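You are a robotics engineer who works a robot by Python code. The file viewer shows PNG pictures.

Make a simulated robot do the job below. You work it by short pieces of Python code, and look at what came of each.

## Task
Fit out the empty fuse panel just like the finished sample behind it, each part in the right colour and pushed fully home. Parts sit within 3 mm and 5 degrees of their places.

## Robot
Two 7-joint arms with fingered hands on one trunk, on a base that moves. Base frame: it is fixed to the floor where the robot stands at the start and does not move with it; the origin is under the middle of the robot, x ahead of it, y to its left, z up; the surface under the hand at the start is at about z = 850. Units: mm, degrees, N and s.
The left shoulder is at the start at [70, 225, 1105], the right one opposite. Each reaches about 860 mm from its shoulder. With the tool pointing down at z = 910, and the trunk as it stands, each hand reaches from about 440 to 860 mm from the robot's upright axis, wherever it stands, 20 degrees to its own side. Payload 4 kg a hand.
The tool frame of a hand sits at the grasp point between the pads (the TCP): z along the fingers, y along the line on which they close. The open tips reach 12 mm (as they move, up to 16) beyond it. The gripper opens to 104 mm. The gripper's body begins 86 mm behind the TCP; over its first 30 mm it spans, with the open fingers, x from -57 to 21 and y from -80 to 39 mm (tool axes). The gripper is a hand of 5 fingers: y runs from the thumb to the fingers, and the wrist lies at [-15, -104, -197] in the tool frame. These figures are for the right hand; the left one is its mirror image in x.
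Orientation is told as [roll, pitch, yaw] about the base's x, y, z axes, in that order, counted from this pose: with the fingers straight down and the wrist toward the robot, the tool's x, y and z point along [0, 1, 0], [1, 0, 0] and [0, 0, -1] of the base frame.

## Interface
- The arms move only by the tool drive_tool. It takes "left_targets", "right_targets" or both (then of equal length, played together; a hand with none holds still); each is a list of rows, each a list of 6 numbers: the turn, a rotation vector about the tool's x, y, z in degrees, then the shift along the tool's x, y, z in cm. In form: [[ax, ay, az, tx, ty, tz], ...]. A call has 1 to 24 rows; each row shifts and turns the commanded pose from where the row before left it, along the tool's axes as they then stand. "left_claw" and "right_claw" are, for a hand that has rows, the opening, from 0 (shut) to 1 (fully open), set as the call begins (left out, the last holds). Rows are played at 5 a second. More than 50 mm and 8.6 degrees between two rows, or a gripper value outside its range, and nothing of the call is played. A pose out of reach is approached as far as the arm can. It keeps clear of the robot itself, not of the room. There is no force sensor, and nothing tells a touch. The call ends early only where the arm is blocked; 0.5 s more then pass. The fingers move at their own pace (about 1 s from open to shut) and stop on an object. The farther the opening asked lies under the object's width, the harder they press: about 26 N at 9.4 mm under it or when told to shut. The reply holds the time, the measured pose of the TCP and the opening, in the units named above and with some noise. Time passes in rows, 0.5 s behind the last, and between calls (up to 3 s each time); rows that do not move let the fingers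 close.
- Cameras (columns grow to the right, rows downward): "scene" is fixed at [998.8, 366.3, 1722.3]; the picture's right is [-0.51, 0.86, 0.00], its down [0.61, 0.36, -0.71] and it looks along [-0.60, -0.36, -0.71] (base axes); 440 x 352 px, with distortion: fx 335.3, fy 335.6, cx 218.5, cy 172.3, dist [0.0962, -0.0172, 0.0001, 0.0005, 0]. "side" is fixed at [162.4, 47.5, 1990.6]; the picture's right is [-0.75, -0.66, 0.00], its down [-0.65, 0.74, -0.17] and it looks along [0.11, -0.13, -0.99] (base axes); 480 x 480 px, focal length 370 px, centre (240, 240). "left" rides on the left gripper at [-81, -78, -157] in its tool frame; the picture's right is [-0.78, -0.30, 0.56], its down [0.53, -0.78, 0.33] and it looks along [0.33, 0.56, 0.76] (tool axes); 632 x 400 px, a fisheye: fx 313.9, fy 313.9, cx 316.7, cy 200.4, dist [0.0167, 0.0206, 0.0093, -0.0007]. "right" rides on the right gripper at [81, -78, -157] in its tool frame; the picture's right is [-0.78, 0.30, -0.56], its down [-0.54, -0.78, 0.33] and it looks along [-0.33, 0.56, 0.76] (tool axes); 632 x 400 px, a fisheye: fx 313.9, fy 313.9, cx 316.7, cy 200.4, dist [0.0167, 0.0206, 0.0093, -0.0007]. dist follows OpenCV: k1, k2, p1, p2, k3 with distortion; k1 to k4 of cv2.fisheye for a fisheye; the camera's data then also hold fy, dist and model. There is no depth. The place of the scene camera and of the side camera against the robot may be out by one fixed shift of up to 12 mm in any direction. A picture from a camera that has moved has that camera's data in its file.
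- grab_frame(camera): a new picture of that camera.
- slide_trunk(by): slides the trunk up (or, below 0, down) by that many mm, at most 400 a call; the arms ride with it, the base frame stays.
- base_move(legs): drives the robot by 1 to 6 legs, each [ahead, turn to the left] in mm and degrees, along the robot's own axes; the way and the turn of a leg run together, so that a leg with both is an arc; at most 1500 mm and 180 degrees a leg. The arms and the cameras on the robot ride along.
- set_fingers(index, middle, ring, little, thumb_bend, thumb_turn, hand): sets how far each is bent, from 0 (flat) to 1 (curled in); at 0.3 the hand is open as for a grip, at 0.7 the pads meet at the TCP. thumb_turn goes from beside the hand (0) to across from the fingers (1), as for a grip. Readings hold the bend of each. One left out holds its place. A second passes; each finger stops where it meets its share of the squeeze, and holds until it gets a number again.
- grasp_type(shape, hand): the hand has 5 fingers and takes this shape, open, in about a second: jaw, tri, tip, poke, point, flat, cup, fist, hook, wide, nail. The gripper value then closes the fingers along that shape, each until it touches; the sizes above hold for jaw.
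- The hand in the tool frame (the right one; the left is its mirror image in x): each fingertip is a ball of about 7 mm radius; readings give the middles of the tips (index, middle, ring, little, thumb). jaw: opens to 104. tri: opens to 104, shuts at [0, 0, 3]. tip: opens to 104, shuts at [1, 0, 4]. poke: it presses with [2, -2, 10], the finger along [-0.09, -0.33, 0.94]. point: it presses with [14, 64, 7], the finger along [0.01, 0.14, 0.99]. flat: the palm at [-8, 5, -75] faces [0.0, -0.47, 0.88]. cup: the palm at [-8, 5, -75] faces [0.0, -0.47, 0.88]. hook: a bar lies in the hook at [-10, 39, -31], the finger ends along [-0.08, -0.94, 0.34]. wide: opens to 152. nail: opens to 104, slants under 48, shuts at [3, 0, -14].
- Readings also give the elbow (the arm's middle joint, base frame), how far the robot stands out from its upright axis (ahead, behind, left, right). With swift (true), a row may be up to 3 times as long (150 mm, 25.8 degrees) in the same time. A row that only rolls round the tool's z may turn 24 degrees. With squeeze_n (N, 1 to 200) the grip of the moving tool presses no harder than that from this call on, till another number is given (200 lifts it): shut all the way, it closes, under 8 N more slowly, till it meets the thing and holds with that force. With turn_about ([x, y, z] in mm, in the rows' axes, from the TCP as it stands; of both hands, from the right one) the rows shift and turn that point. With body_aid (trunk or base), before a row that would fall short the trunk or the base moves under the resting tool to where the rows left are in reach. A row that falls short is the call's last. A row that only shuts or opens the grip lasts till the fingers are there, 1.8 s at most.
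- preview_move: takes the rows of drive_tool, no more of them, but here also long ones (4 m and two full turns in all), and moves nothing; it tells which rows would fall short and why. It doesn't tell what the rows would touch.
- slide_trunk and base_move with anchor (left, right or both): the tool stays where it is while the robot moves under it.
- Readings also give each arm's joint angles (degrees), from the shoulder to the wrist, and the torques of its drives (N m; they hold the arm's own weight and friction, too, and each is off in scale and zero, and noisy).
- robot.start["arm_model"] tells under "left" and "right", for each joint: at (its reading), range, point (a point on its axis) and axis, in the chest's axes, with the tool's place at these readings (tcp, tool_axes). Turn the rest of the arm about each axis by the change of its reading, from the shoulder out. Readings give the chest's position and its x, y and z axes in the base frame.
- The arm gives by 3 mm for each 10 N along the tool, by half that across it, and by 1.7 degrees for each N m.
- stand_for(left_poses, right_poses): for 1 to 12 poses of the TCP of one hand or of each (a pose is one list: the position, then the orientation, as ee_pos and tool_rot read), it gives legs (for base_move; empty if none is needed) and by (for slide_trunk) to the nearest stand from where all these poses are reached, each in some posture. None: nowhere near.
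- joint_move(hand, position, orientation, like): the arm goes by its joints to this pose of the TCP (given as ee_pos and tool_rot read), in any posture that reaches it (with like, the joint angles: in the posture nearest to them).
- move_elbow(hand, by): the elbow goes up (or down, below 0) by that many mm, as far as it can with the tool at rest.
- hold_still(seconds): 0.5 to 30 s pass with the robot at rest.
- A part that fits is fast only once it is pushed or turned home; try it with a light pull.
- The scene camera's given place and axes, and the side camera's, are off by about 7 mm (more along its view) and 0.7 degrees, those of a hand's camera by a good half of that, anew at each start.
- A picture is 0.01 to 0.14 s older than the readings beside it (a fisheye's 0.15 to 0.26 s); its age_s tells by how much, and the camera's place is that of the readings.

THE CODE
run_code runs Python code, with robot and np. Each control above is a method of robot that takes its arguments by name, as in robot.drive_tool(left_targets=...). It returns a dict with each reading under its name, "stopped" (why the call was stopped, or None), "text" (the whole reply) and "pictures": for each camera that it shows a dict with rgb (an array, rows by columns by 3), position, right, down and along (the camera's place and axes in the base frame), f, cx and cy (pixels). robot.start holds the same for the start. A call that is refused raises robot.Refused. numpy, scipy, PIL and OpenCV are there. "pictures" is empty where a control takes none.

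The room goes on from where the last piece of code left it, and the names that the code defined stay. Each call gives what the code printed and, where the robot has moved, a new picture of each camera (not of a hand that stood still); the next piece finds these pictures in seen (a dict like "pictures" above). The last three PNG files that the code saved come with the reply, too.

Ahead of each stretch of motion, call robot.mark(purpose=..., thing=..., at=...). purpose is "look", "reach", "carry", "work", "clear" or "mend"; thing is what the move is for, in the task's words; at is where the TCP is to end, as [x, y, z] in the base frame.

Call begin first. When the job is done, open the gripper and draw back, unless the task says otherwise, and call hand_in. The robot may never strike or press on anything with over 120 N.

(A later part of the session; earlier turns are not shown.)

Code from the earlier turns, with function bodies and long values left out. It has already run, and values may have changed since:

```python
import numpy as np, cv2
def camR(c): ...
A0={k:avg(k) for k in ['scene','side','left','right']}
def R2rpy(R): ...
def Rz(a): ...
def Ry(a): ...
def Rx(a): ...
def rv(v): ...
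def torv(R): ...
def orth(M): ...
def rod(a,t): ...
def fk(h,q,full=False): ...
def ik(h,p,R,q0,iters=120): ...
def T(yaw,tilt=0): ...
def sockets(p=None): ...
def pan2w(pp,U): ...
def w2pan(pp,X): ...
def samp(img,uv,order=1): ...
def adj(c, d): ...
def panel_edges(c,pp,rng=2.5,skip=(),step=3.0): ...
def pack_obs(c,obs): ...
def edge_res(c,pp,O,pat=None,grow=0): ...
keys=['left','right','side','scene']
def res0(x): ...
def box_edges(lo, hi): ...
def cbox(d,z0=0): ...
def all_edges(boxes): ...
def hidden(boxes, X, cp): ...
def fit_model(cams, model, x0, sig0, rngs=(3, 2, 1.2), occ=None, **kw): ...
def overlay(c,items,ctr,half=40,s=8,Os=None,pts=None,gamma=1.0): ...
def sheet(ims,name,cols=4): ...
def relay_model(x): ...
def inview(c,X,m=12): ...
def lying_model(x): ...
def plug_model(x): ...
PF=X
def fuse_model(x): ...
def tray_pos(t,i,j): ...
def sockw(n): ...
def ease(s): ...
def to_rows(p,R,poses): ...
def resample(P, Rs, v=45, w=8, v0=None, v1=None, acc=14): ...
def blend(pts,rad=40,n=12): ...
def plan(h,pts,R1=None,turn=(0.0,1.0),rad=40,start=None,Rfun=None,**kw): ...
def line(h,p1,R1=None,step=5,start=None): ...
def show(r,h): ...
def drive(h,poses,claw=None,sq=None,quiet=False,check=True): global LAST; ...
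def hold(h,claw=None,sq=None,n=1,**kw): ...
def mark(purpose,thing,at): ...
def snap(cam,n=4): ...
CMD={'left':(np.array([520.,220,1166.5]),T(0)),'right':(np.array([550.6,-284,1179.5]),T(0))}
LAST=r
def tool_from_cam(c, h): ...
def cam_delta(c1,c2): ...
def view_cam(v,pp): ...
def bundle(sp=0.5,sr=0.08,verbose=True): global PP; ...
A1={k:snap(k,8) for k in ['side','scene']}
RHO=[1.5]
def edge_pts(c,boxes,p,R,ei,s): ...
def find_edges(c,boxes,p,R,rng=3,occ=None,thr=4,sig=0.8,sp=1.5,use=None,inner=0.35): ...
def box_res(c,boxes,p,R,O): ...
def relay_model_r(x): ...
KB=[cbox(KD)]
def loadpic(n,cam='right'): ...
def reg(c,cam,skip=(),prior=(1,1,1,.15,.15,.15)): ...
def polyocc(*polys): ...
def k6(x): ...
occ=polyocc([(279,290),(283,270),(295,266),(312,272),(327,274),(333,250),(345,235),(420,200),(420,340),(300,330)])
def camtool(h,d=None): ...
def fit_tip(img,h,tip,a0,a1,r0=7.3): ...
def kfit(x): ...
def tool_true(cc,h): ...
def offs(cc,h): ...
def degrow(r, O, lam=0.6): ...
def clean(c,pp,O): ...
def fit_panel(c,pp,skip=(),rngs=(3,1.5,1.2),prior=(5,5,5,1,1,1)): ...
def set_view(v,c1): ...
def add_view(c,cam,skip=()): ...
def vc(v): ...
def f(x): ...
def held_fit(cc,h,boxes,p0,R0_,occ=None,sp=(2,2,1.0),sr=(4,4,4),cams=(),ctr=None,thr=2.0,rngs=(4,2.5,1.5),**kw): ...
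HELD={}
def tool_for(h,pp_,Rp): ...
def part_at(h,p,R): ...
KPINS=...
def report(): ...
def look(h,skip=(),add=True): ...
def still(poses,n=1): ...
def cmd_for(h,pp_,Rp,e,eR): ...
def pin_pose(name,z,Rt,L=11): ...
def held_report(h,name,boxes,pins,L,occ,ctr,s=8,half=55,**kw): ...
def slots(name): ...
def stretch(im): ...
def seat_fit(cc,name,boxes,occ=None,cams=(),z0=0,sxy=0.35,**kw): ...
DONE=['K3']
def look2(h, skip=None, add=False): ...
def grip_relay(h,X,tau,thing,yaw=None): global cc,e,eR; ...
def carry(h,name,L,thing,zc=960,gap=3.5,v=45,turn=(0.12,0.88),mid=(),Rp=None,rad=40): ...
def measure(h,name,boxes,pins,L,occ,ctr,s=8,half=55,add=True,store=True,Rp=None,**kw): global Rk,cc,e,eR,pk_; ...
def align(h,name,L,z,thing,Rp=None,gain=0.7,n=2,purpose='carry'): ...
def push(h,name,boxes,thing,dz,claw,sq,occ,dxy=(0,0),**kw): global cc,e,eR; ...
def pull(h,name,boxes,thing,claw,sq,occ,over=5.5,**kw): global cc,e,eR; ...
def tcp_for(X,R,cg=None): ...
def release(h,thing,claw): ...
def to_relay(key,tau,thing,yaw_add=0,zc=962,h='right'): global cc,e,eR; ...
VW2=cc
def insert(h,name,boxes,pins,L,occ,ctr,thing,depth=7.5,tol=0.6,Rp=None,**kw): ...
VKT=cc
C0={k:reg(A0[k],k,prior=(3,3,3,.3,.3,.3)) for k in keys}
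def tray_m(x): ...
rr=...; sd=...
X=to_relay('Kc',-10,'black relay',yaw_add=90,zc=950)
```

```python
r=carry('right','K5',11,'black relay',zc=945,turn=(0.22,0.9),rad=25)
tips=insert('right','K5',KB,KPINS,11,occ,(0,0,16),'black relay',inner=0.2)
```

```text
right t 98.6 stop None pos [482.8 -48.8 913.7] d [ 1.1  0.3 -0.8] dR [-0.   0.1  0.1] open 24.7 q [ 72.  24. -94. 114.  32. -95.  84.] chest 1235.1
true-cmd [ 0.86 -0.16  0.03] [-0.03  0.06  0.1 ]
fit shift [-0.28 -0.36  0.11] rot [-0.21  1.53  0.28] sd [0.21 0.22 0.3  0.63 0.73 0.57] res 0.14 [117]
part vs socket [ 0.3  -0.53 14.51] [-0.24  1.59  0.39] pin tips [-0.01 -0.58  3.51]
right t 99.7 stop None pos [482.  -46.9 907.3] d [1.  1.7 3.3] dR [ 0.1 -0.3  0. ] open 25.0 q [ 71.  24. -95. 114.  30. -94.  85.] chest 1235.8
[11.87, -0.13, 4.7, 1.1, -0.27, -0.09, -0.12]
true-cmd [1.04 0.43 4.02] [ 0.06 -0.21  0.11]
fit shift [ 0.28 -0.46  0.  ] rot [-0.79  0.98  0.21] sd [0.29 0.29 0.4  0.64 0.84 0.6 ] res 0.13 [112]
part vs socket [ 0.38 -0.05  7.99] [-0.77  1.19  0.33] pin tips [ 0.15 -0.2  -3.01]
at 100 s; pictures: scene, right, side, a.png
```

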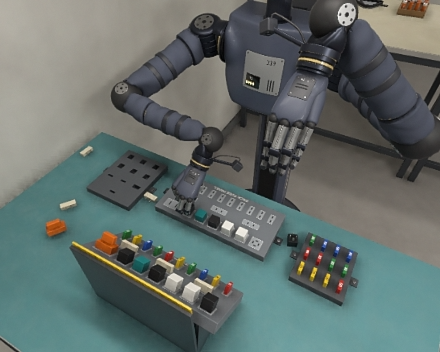

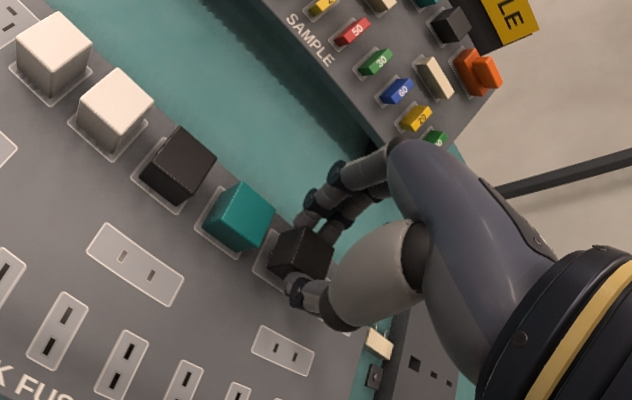

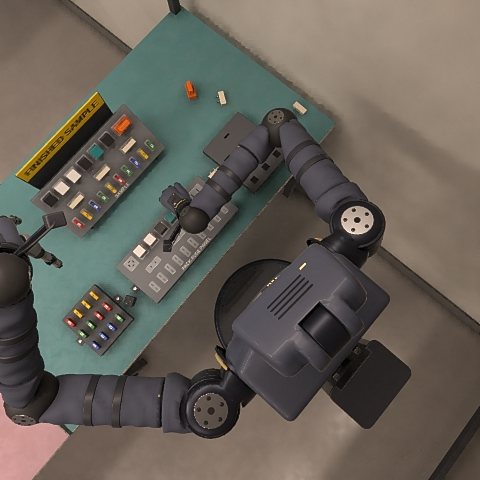

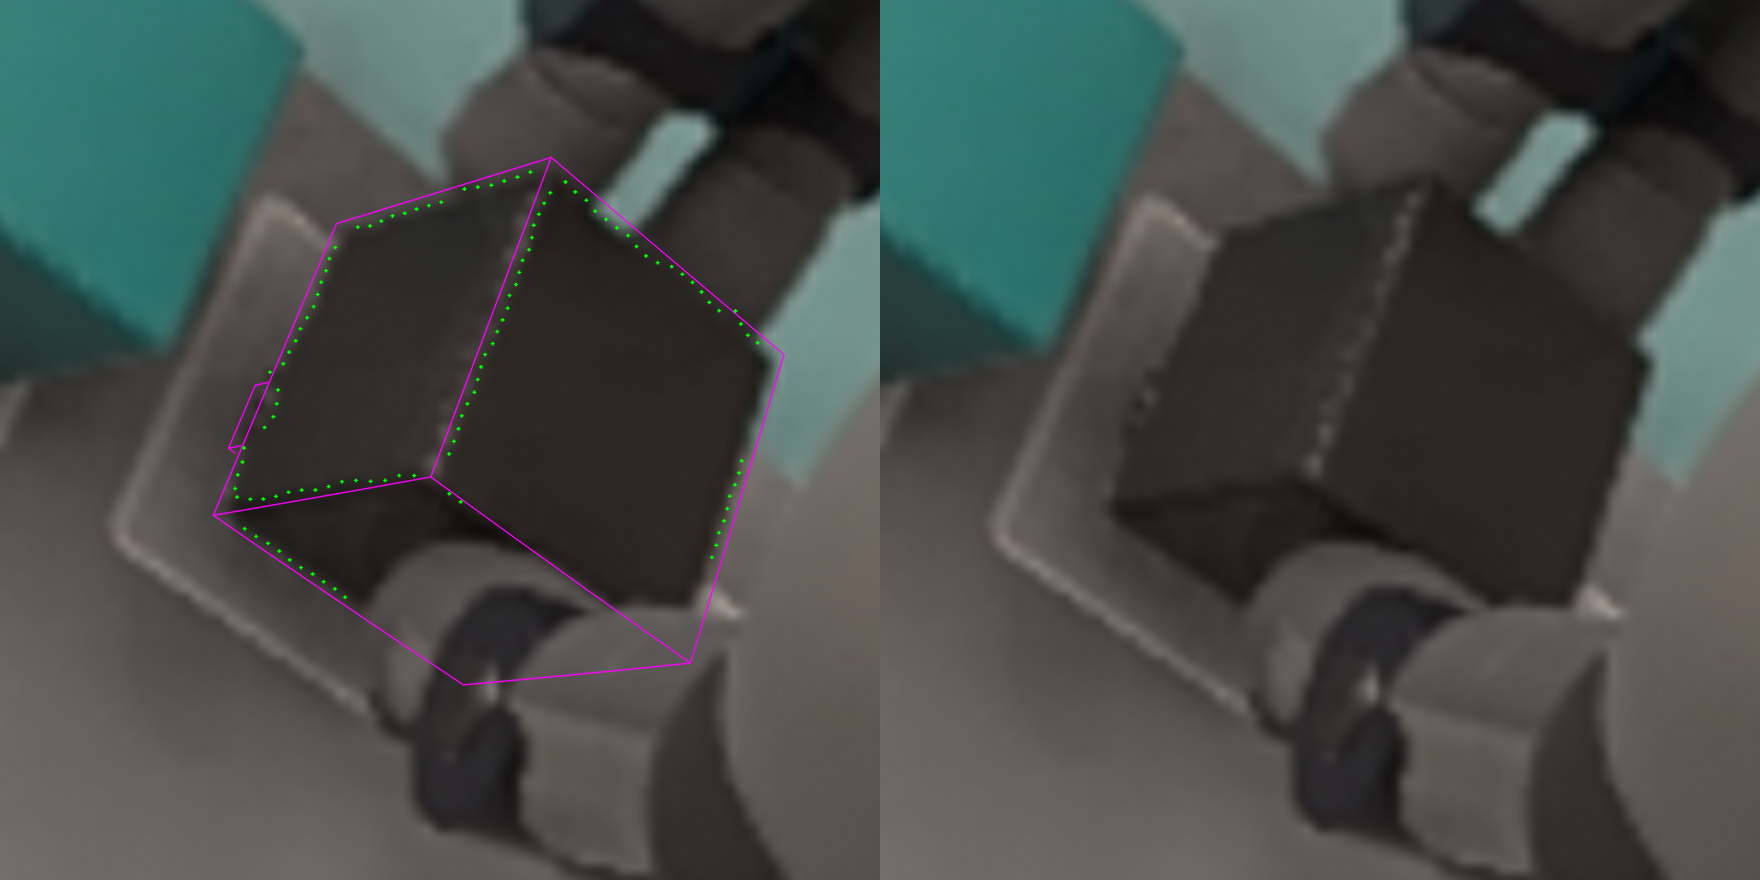

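```python
X=push('right','K5',KB,'black relay',17.2,17,22,occ)
if X[2]<0.7: X=pull('right','K5',KB,'black relay',21,10,occ)
C1={k:{**C0[k],'rgb':A1[k]['rgb']} for k in ['side','scene']}
RHO[0]=1.5
cams=[C0['right'],C1['side'],C0['scene'],VW2]
g=PF.copy(); g[:3]+=[-4,-3,-1]
Xp,sd,Os,rr=fit_model(cams,plug_model,g,[3,3,3,4,2,2,2,2,2,2],rngs=(3,3,2,1.2)); print('plug',np.round(Xp,1),np.round(sd,1),round(rr,2))
sheet([overlay(c,[plug_model(Xp)],Xp[:3]+[0,0,15],35,6,O) for c,O in zip(cams,Os)],'c.png'); RHO[0]=1.8
```

```text
right t 101.4 stop None pos [481.1 -47.8 897. ] d [ 0.1  0.8 10.2] dR [ 0.1 -0.6 -0.1] open 24.0 q [ 70.  24. -96. 113.  29. -93.  86.] chest 1234.8
[5.79, -0.84, 1.06, 0.53, 1.07, 0.52, -0.03]
true-cmd [ 0.97  0.5  10.7 ] [ 0.1  -0.61  0.03]
seat K5 [ 0.09  0.02 -0.34  0.68] sd [0.22 0.2  0.35 0.47] res 0.11 [104]
right t 102.9 stop None pos [481.7 -49.5 901.9] d [ 0.7 -0.9 -1.1] dR [-0.  0.  0.] open 22.9 q [ 71.  24. -96. 114.  30. -94.  85.] chest 1235.3
[16.16, -0.82, 7.53, 2.51, -1.26, -0.39, -0.05]
true-cmd [ 0.61 -1.21 -0.94] [-0.01  0.02  0.17]
seat K5 [ 0.16 -0.23 -0.55  0.3 ] sd [0.16 0.17 0.27 0.45] res 0.08 [120]
plug [ 723.7 -357.3  866.6   58.1   25.9   48.9   19.7   12.9   34.7   16.9] [0.2 0.1 0.2 0.5 0.3 0.3 0.2 0.4 0.5 0.3] 0.17
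at 103 s; pictures: scene, right, side, a.png, b.png, c.png
```

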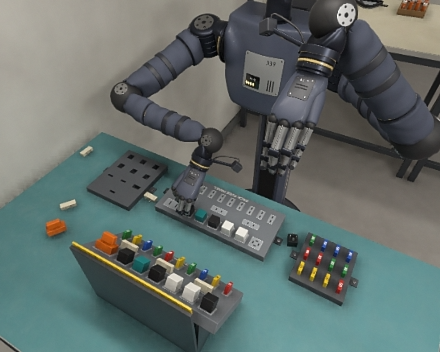

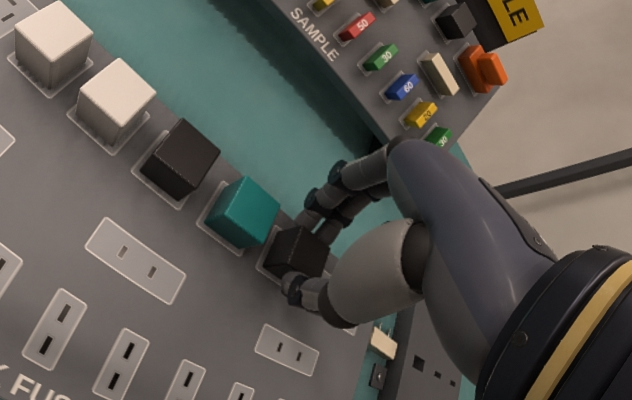

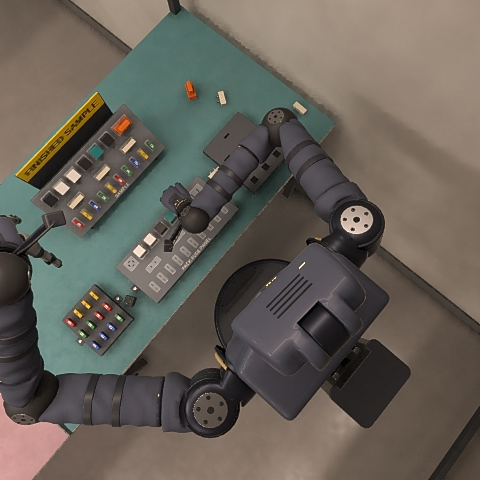

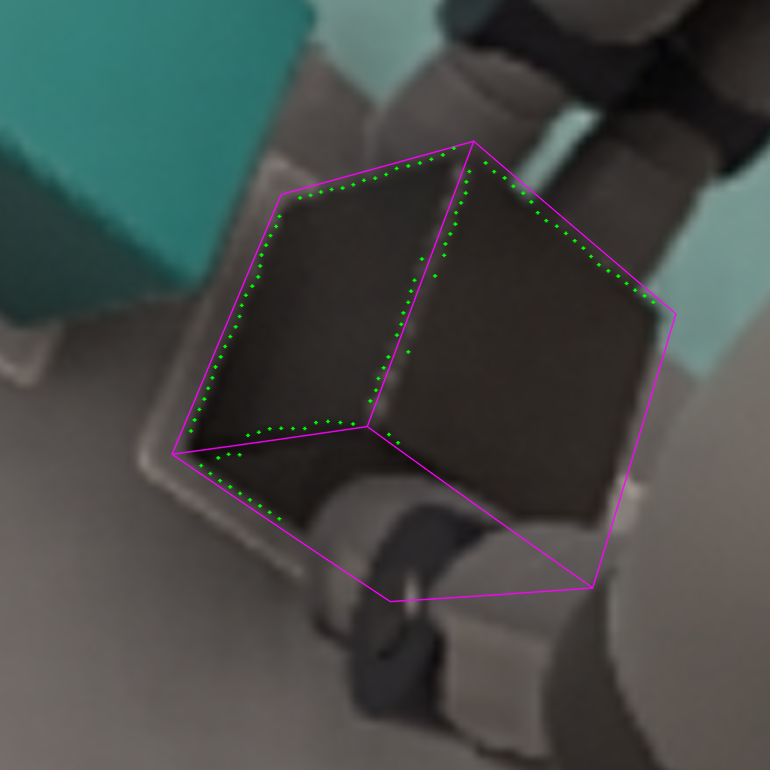

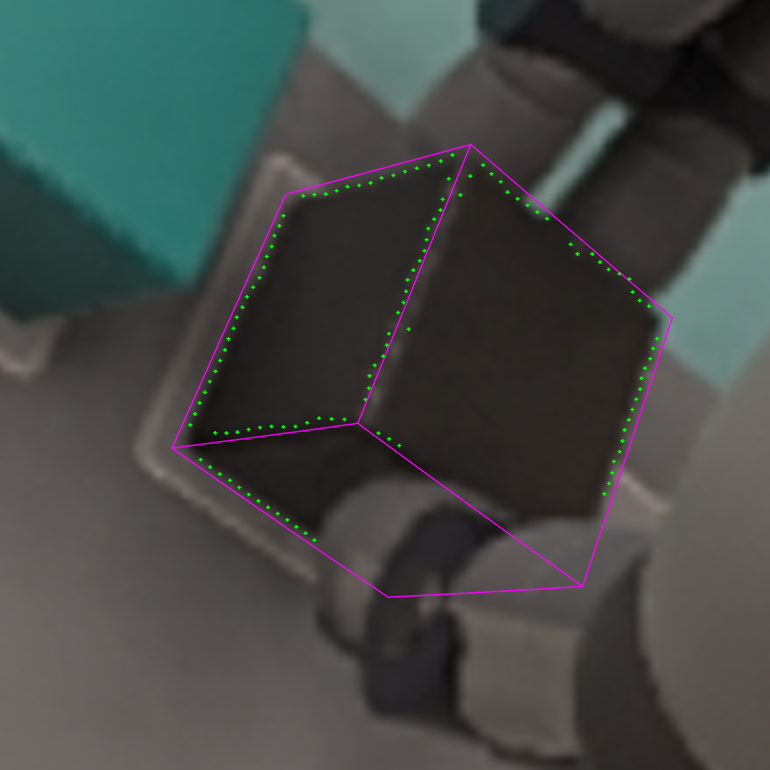

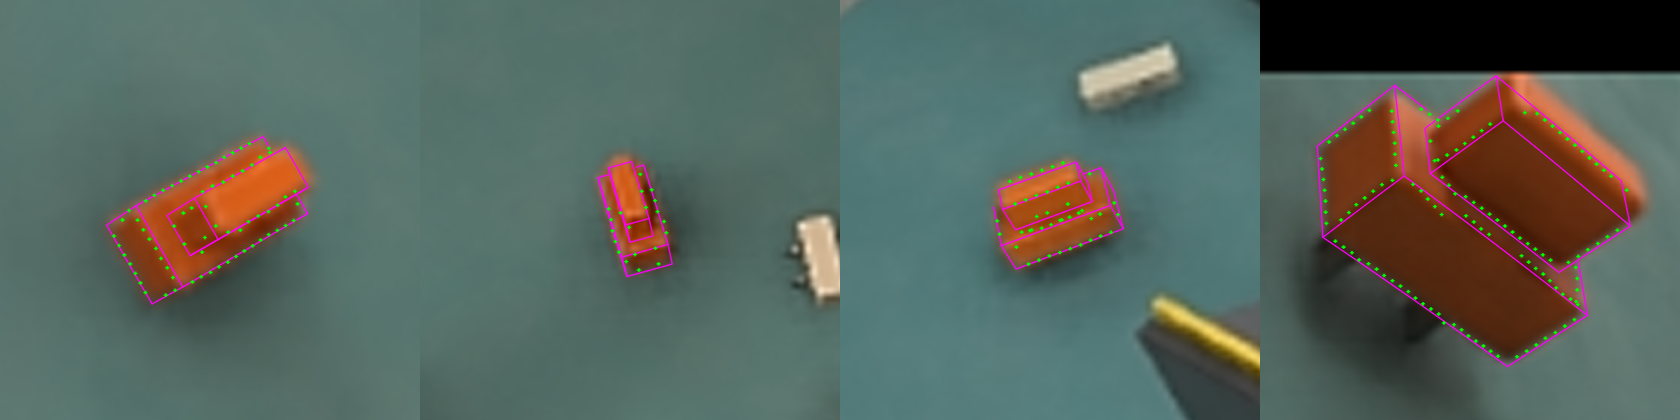

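```python
DONE.append('K5'); release('right','black relay',42)
p=CMD['right'][0]; Rg=T(58.1,-18); hv=tcp_for([723.7,-357.3,898.6],Rg)+[0,0,30]; mark('reach','orange plug',hv)
ps=still(plan('right',[[p[0],p[1],965],[hv[0]-15,hv[1]+10,965],hv],Rg,turn=(0.1,0.9),rad=45,v=48,v1=5),2)
drive('right',ps)
cc=look2('right'); e,eR=offs(cc,'right'); RHO[0]=1.8
g=Xp.copy(); g[9]=22; g[5]=50
cams=[cc,C0['right'],C1['side'],C0['scene'],VW2]
Xp2,sd,Os,rr=fit_model(cams,plug_model,g,[3,3,1,4,1,1,1,1,1,2],rngs=(3,2,1.2),occ=lambda c,X: occ(c,X) if c is cc else np.zeros(len(X),bool)); print('plug',np.round(Xp2,1),np.round(sd,1),round(rr,2))
sheet([overlay(cc,[plug_model(Xp2)],Xp2[:3]+[0,0,25],70,7,Os[0]),overlay(VW2,[plug_model(Xp2)],Xp2[:3]+[0,0,15],40,8,Os[-1])],'a.png')
```

```text
right t 108.0 stop None pos [ 723.7 -353.7  931.2] d [ 0.5  2.3 -1.5] dR [-0.  0.  0.] open 40.7 q [ 75.  42. -81.  47. 108. -48. -70.] chest 1234.7
true-cmd [ 0.74  1.44 -0.96] [-0.05 -0.03  0.05]
plug [ 723.4 -357.3  866.5   58.    26.    49.5   19.6   12.3   35.3   22. ] [0.1 0.1 0.1 0.2 0.1 0.2 0.2 0.1 0.3 0.2] 0.16
at 108 s; pictures: scene, right, side, a.png
```

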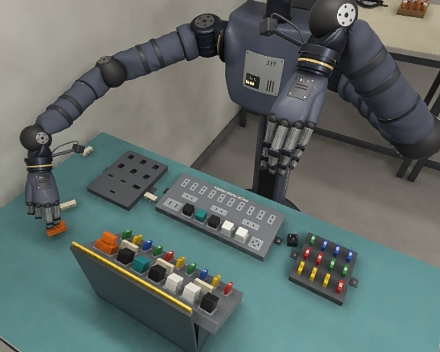

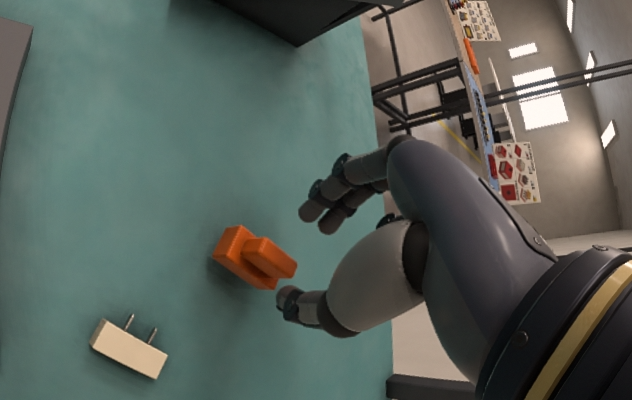

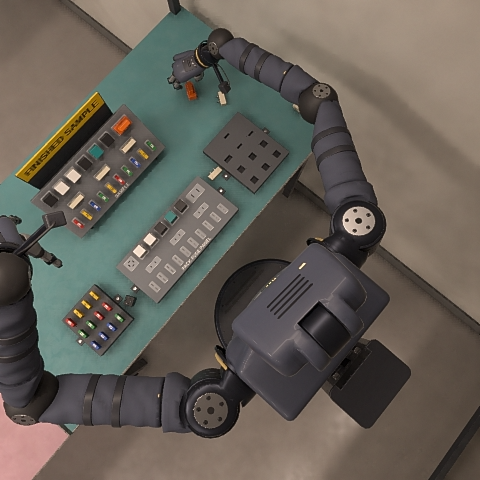

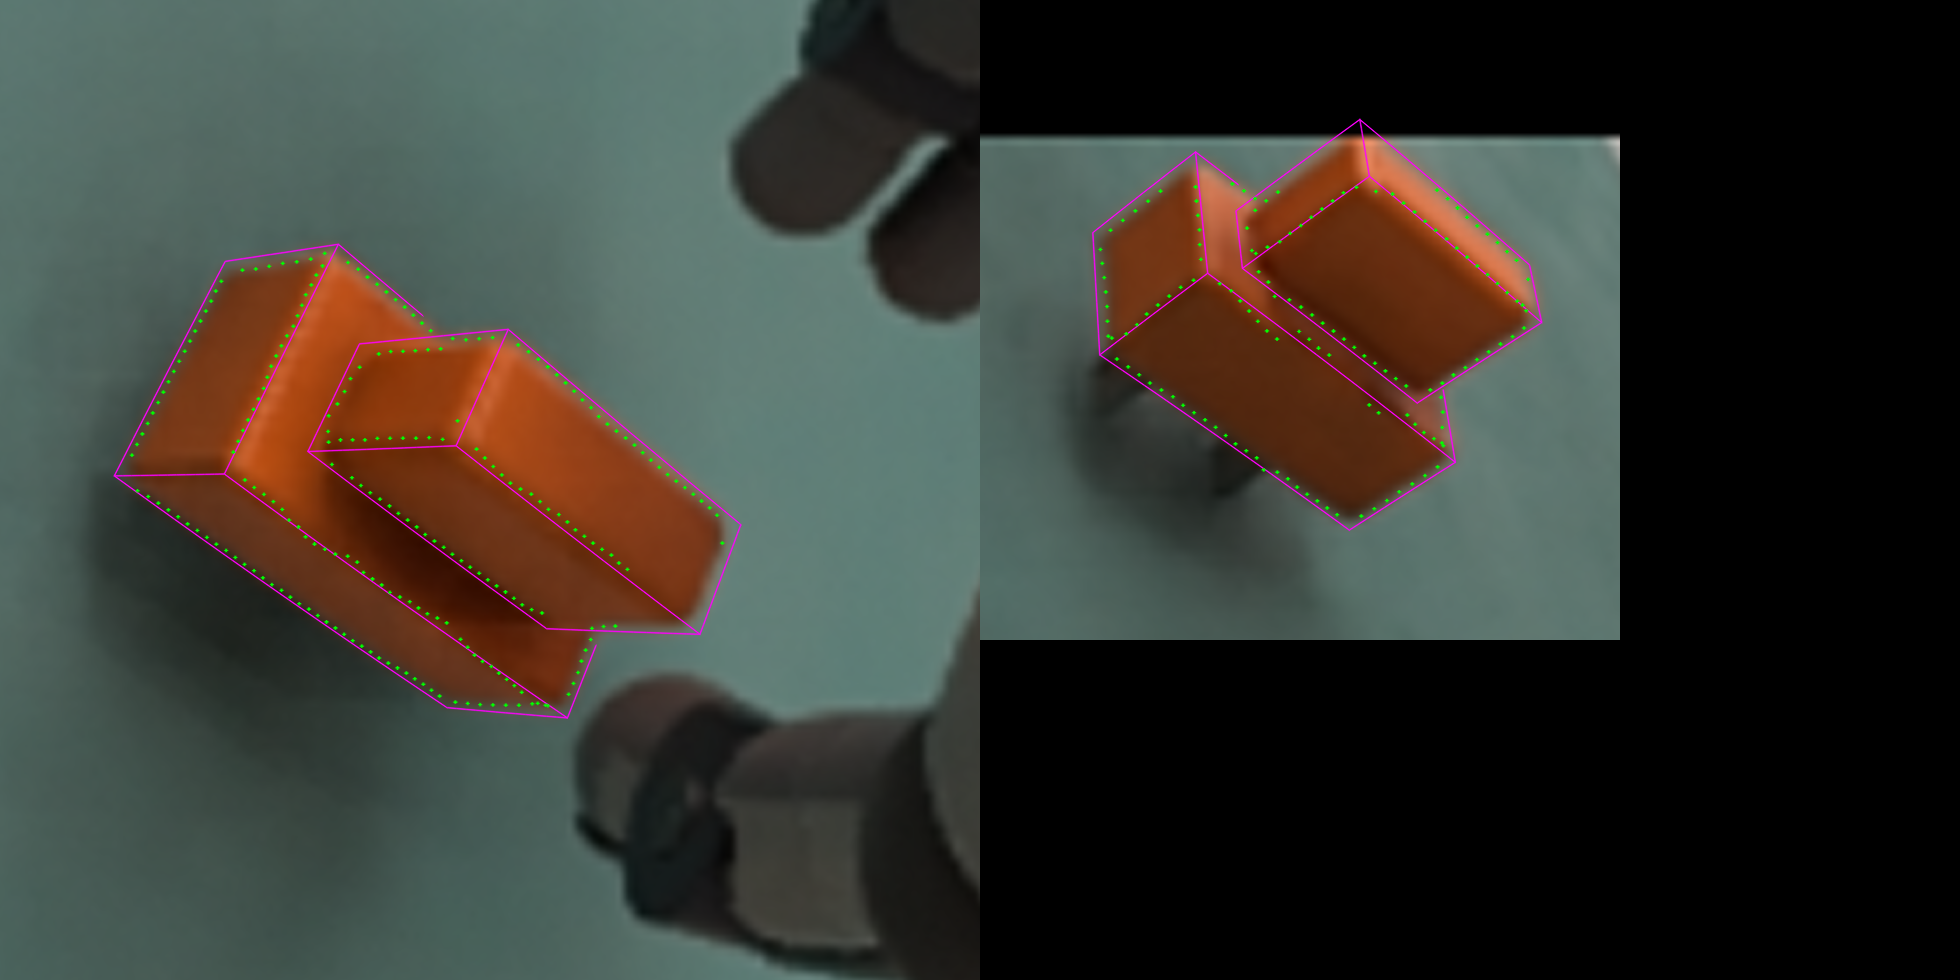

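```python
VP=cc
PB=[cbox((26,49.7,19.7)),cbox((12.2,35.6,22),19.7)]; PPINS=[([-6,s*12-.6,-14],[6,s*12+.6,0]) for s in (1,-1)]
CG=np.array([0.2,-0.8,3.6])
Rg=T(Xp2[3],-18); g=tcp_for([Xp2[0],Xp2[1],898.0],Rg)-e; mark('reach','orange plug',g)
drive('right',still(plan('right',[g+[0,0,16],g],eR.T@Rg,rad=8,v=12,v0=7,v1=4,acc=4),1),claw=24)
r=hold('right',claw=5,sq=10); print(r['right_fingertips'])
cc=look2('right'); e,eR=offs(cc,'right')
occP=polyocc([(283,292),(286,262),(298,256),(314,262),(327,264),(331,245),(345,230),(420,200),(420,340),(300,330)])
pk_,Rk,Os=held_fit(cc,'right',PB,np.array(Xp2[:3]),Rz(Xp2[3]),occP,ctr=(0,0,30),inner=0.2,sp=(2,2,.4),sr=(3,3,3))
p,R=tool_true(cc,'right'); print('grip point in tool',np.round(R.T@(pk_+Rk@[0,0,31.5]-p),2)); HELD['right']=(R.T@(pk_-p),R.T@Rk)
sheet([overlay(cc,[(PB,pk_,Rk)],pk_+[0,0,20],65,7,Os[0],gamma=0.8,pts=[p+R@np.array(t) for t in r['right_fingertips']])],'a.png')
```

```text
right t 109.4 stop None pos [ 723.6 -357.2  905.1] d [1.4 0.4 2.7] dR [-0.1 -0.   0.2] open 23.9 q [ 73.  40. -82.  44. 111. -46. -74.] chest 1234.7
right t 110.7 stop None pos [ 723.6 -357.5  903.3] d [1.4 0.1 0.9] dR [-0.1 -0.   0.2] open 12.1 q [ 73.  40. -82.  44. 111. -46. -74.] chest 1234.7
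[[10.1, 13.0, 4.5], [-9.5, 11.6, 5.3], [-25.3, -6.9, -60.1], [-36.6, -8.9, -67.4], [-0.1, -12.1, 1.4]]
true-cmd [ 0.88 -0.14  0.78] [-0.03 -0.04  0.23]
fit shift [ 0.05 -1.28  0.03] rot [-1.87 -0.41 -2.73] sd [0.34 0.08 0.34 0.24 0.42 0.27] res 0.14 [212]
grip point in tool [ 0.98 -0.57  5.13]
at 111 s; pictures: scene, right, side, a.png
```

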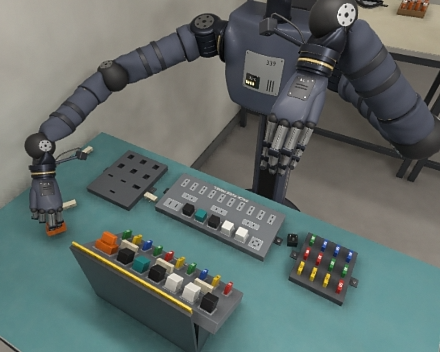

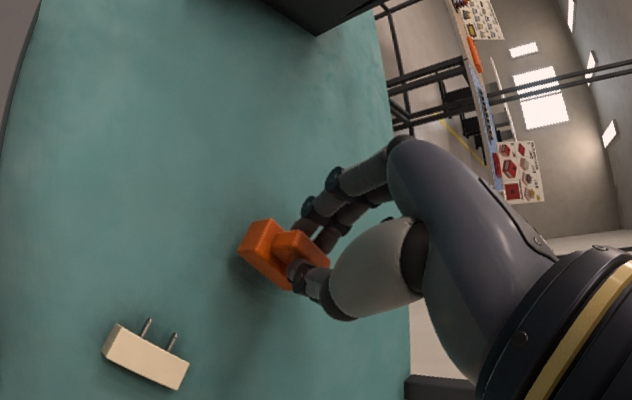

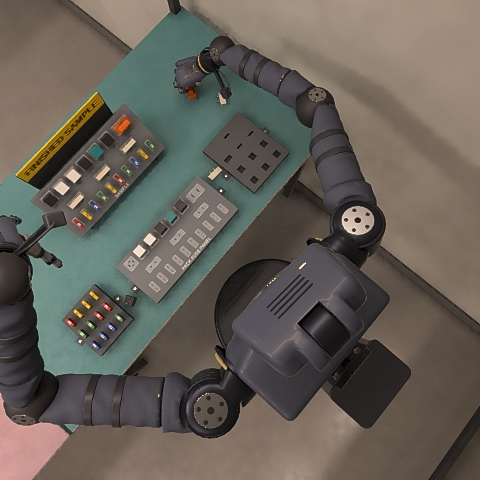

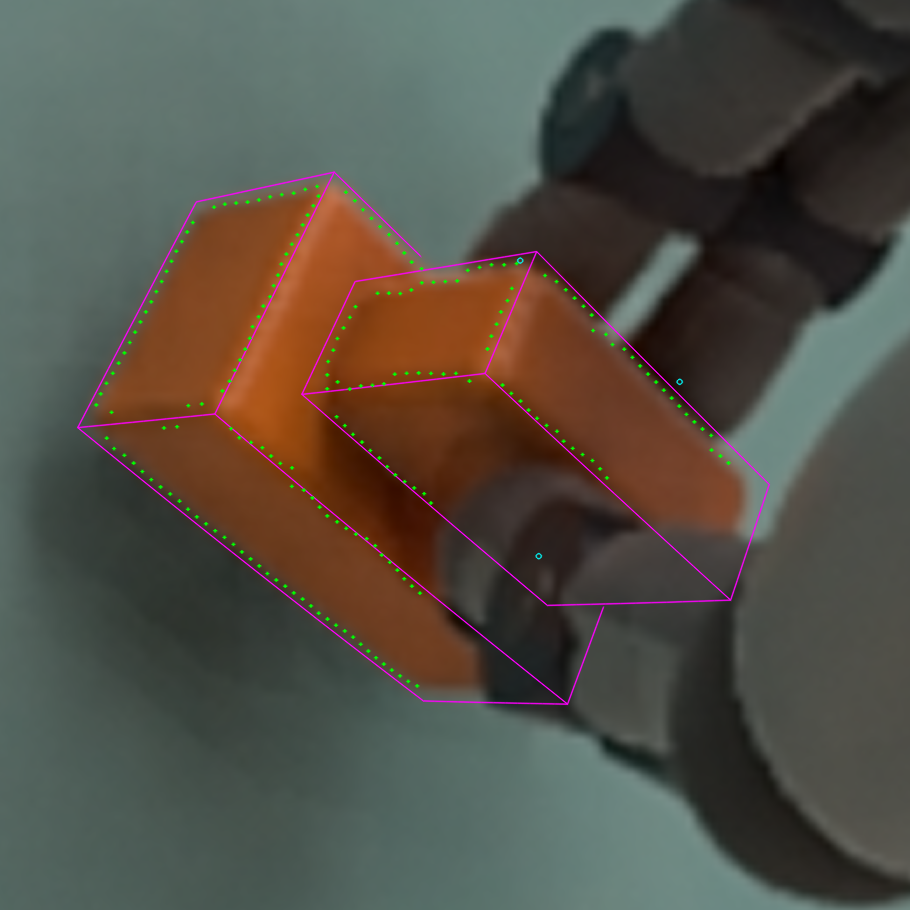

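```python
VP2=cc
r=carry('right','P',14,'orange plug',zc=972,gap=5,v=40)
print(r['right_fingertips'])
tips=measure('right','P',PB,PPINS,14,occP,(0,0,30),s=7,half=65,inner=0.2,sp=(1,1,.5),sr=(5,5,3),rngs=(6,4,2.5,1.5))
```

```text
right t 114.2 stop None pos [ 481.  -111.3  935.2] d [1.5 0.3 1.4] dR [-0.1  0.1  0.3] open 11.4 q [ 78.  32. -99. 121.  34. -95.  82.] chest 1235.1
[[10.1, 13.0, 4.5], [-9.5, 11.6, 5.3], [-25.2, -3.8, -65.5], [-37.1, -6.0, -70.3], [-0.1, -12.1, 1.4]]
true-cmd [ 1.3  -0.51  2.54] [-0.23  0.11  0.42]
fit shift [-0.06 -0.43 -0.36] rot [1.42 1.1  1.68] sd [0.28 0.28 0.4  0.44 0.28 0.29] res 0.18 [197]
part vs socket [ 0.47 -0.3  21.3 ] [1.2  1.2  2.09] pin tips [ 0.18 -0.01  7.3 ]
at 114 s; pictures: scene, right, side, a.png
```

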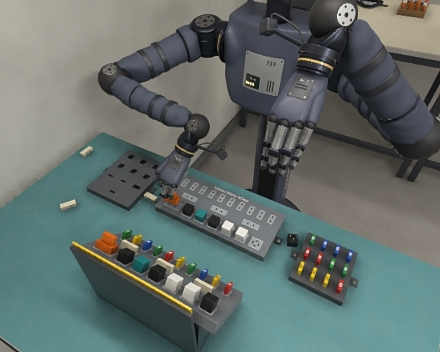

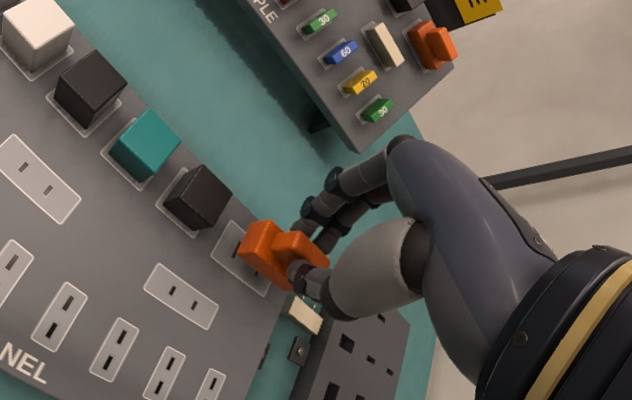

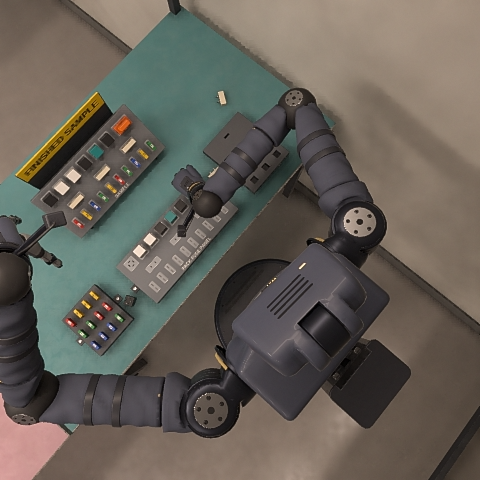

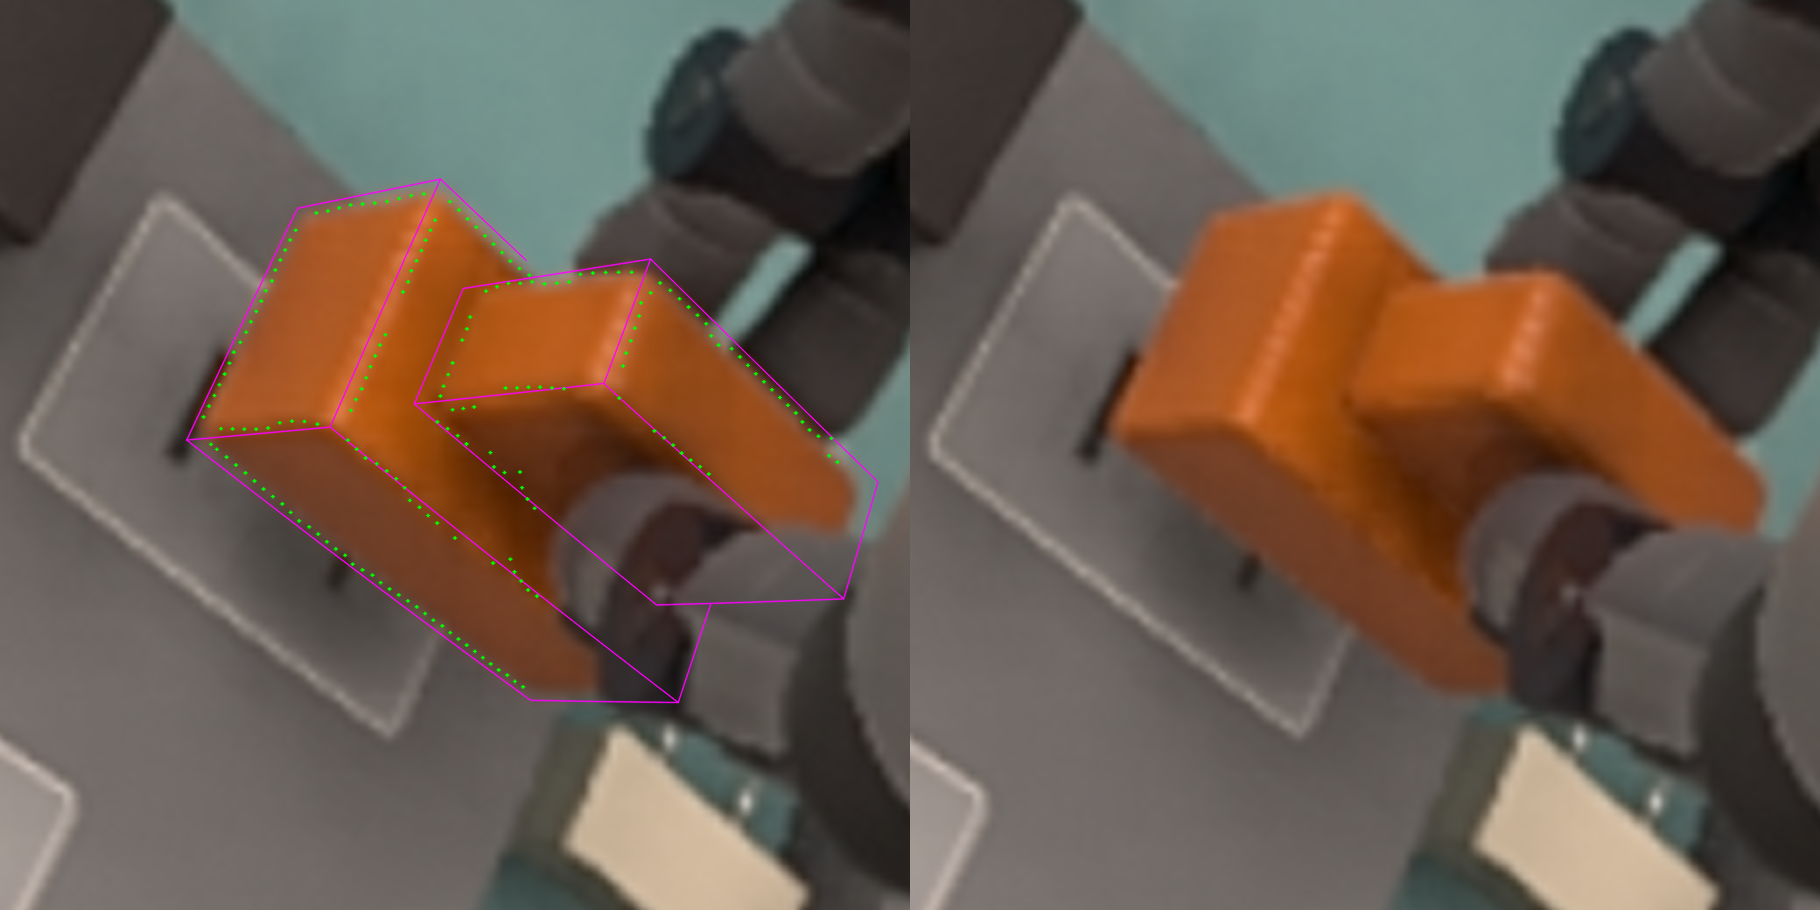

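```python
occP=polyocc([(292,294),(286,276),(288,262),(298,258),(312,264),(322,266),(331,265),(336,245),(345,230),(420,200),(420,340),(300,330)])
RHO[0]=2.2
tips=measure('right','P',PB,PPINS,14,occP,(0,0,30),s=7,half=65,add=False,inner=0.15,sp=(1,1,.5),sr=(3,3,3))
g1,R1=align('right','P',14,2.0,'orange plug',gain=0.9); drive('right',still(line('right',g1,R1,step=3),2))
tips=insert('right','P',PB,PPINS,14,occP,(0,0,30),'orange plug',s=7,half=65,inner=0.15)
```

```text
true-cmd [ 1.3  -0.51  2.55] [-0.23  0.11  0.42]
fit shift [ 0.21  0.04 -0.17] rot [ 0.29  0.6  -0.16] sd [0.25 0.25 0.35 0.4  0.28 0.25] res 0.15 [195]
part vs socket [ 0.37 -0.1  21.14] [1.51 1.79 1.92] pin tips [-0.07  0.26  7.15]
right t 115.2 stop None pos [ 477.9 -109.3  930.2] d [-0.2  1.3  1.5] dR [-0.3 -0.1  0. ] open 11.4 q [  77.   30. -100.  120.   32.  -98.   84.] chest 1235.1
true-cmd [1.1  0.12 1.87] [-0.32 -0.03  0.18]
fit shift [ 0.15 -0.23 -0.16] rot [0.12 0.12 0.09] sd [0.25 0.26 0.33 0.39 0.27 0.25] res 0.15 [184]
part vs socket [-0.32  0.55 15.3 ] [ 0.18  0.16 -0.02] pin tips [-0.36  0.6   1.3 ]
true-cmd [0.98 0.66 1.77] [-0.18  0.12  0.15]
fit shift [ 0.06 -0.11 -0.09] rot [ 0.05  0.03 -0.03] sd [0.22 0.23 0.3  0.37 0.26 0.25] res 0.14 [188]
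part vs socket [-0.16  0.53 14.81] [ 0.24  0.23 -0.06] pin tips [-0.21  0.59  0.81]
true-cmd [1.7  0.19 1.36] [0.03 0.25 0.11]
fit shift [ 0.05 -0.06 -0.08] rot [0.11 0.09 0.03] sd [0.22 0.23 0.29 0.37 0.26 0.24] res 0.15 [190]
part vs socket [ 0.65 -0.34 14.51] [ 0.4   0.29 -0.03] pin tips [ 0.58 -0.25  0.51]
true-cmd [1.57 0.01 1.4 ] [-0.13  0.21  0.08]
fit shift [ 0.06 -0.04 -0.1 ] rot [ 0.   -0.03 -0.09] sd [0.22 0.24 0.3  0.37 0.26 0.25] res 0.15 [185]
part vs socket [-1.000e-02 -3.600e-01  1.494e+01] [-0.04  0.02 -0.13] pin tips [-0.02 -0.37  0.94]
right t 118.7 stop None pos [ 479.  -110.6  923. ] d [1.3 0.1 1.9] dR [ 0.  -0.2 -0.1] open 11.8 q [  76.   30. -100.  120.   30.  -99.   85.] chest 1235.1
[11.21, -0.13, 4.26, 0.93, -0.21, -0.1, -0.02]
true-cmd [ 0.39 -0.16  3.81] [-0.08 -0.09 -0.  ]
fit shift [0.13 0.1  0.36] rot [ 0.68 -0.33  0.15] sd [0.29 0.3  0.39 0.42 0.31 0.26] res 0.14 [188]
part vs socket [-0.69  0.31  9.77] [ 0.72 -0.62  0.02] pin tips [-0.54  0.49 -4.22]
at 119 s; pictures: scene, right, side, a.png
```

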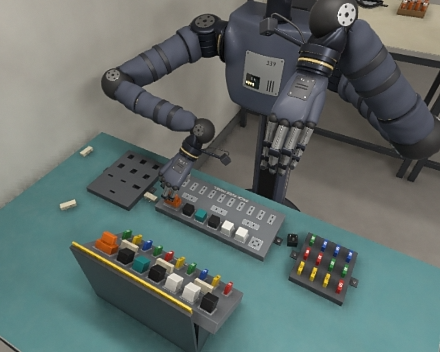

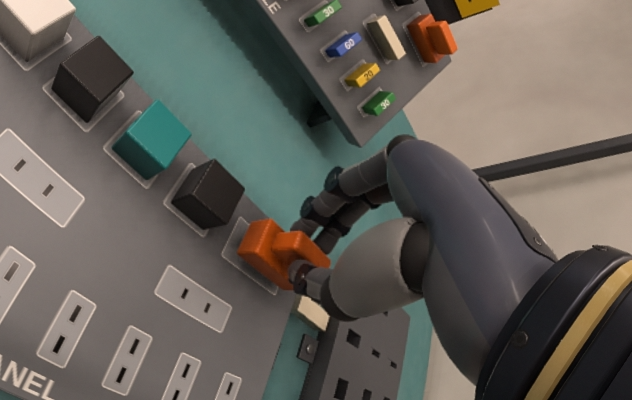

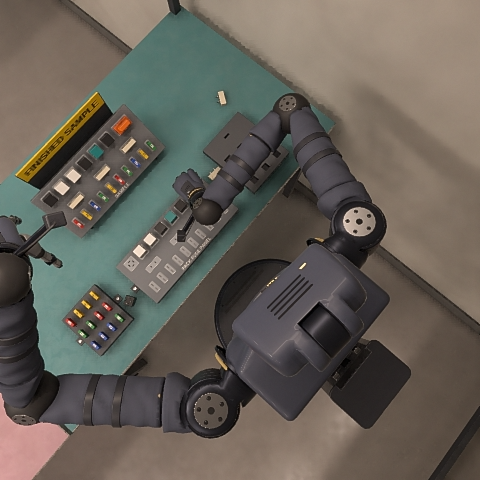

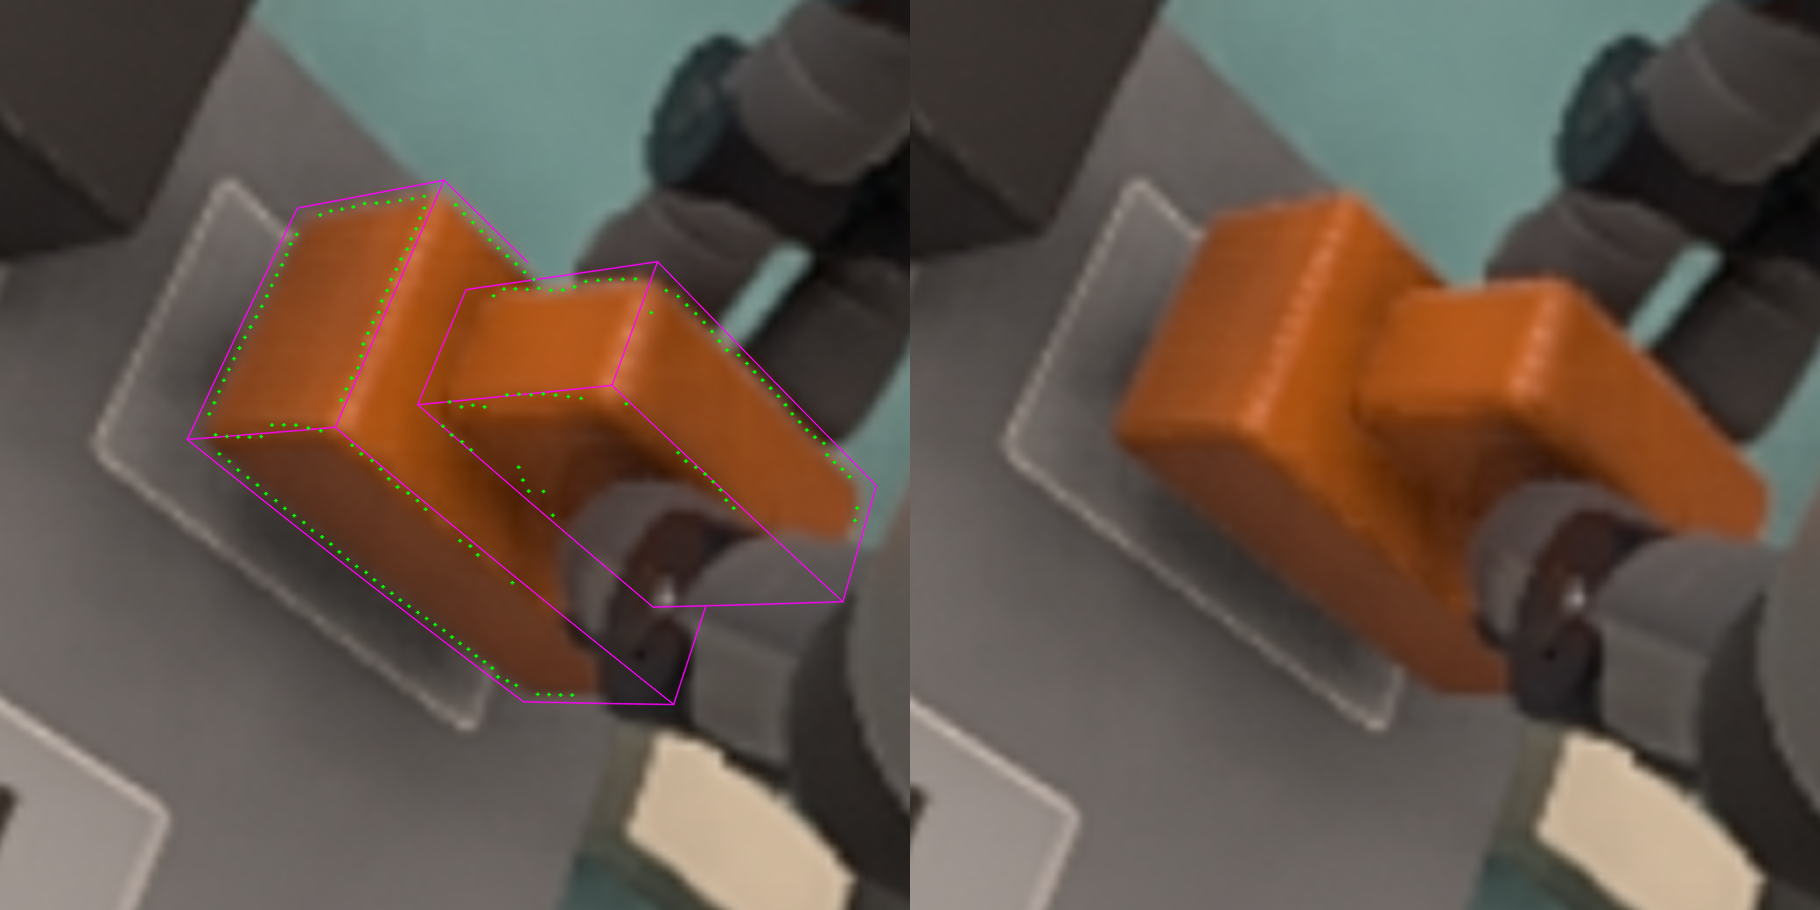

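```python
X=push('right','P',PB,'orange plug',19.5,0,24,occP,dxy=(0.4,0)); print(LAST['right_fingertips'])
```

```text
right t 120.6 stop None pos [ 478.6 -109.5  912.2] d [ 0.5  1.2 10.6] dR [ 0.1 -0.7  0. ] open 11.8 q [  76.   29. -102.  119.   28.  -97.   86.] chest 1235.1
[4.61, 0.91, 0.0, -0.21, 1.59, 0.38, -0.06]
true-cmd [ 1.79  0.78 11.96] [ 0.06 -0.71 -0.06]
seat P [-0.11  0.79  0.62  0.51] sd [0.16 0.18 0.26 0.21] res 0.13 [197]
[[8.1, 12.8, 3.4], [-10.0, 11.8, 4.5], [-24.8, -5.3, -65.4], [-37.1, -6.0, -70.3], [-1.9, -10.8, 1.7]]
at 121 s; pictures: scene, right, side, a.png
```

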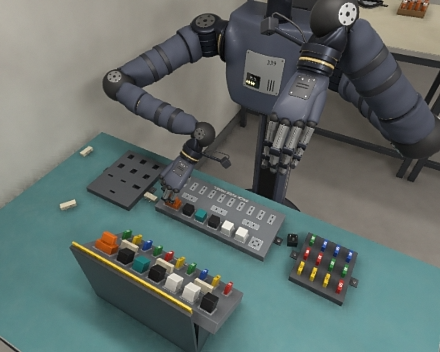

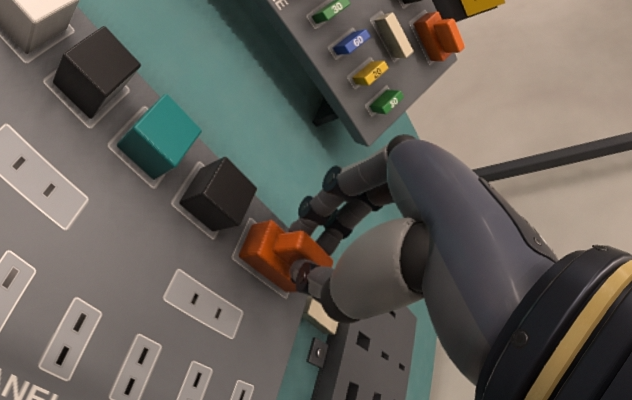

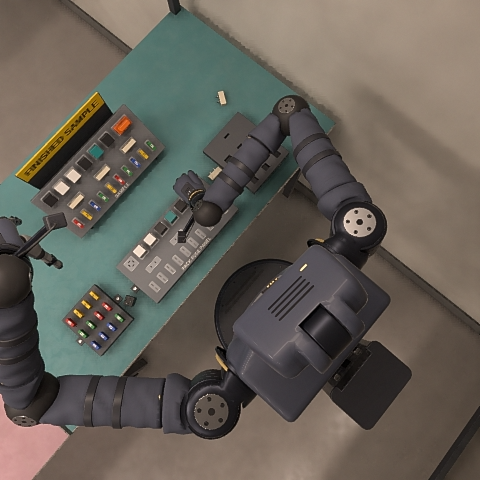

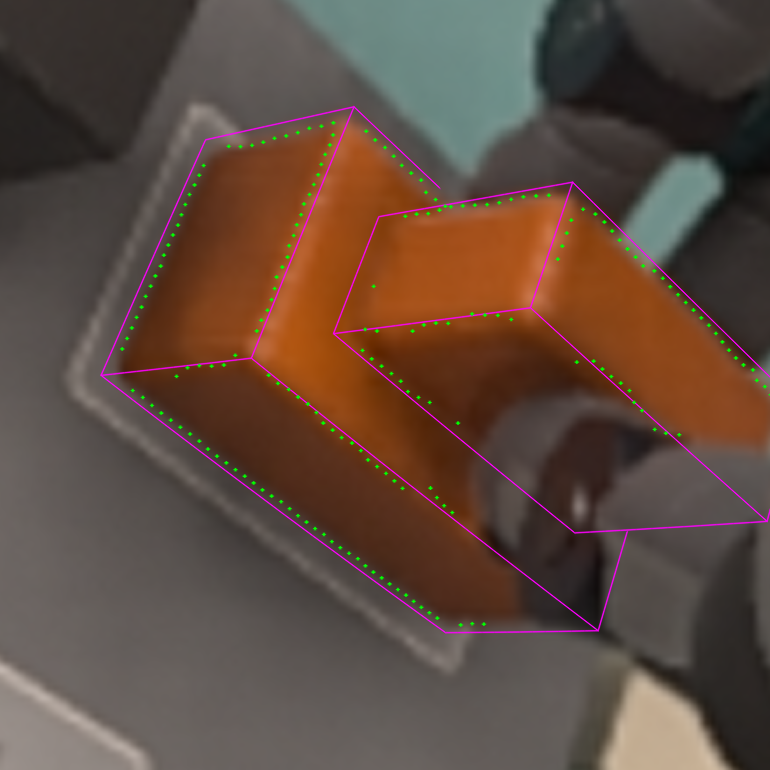

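```python
X=push('right','P',PB,'orange plug',4.5,None,28,occP)
X=pull('right','P',PB,'orange plug',6,10,occP)
```

```text
right t 121.2 stop None pos [ 479.1 -106.8  912.3] d [ 1.   3.9 15.2] dR [ 0.1 -0.9 -0.1] open 11.8 q [  76.   29. -102.  119.   28.  -97.   86.] chest 1236.2
[1.96, 1.35, -1.6, -0.92, 2.3, 1.04, -0.04]
true-cmd [ 1.45  2.25 15.54] [-0.03 -0.9  -0.02]
seat P [-0.16  0.72  0.69  0.59] sd [0.17 0.18 0.27 0.22] res 0.14 [184]
right t 122.9 stop None pos [ 478.1 -110.5  916.5] d [ 0.   0.2 -1.6] dR [ 0.   0.2 -0.1] open 11.3 q [  76.   30. -101.  120.   30.  -98.   85.] chest 1234.6
[16.5, 0.7, 7.49, 1.79, -1.59, -1.0, -0.14]
true-cmd [ 0.85  0.05 -1.06] [-0.05  0.21  0.05]
seat P [-0.12  0.3   0.32  0.34] sd [0.15 0.17 0.25 0.21] res 0.15 [204]
at 123 s; pictures: scene, right, left, side, a.png, b.png
```

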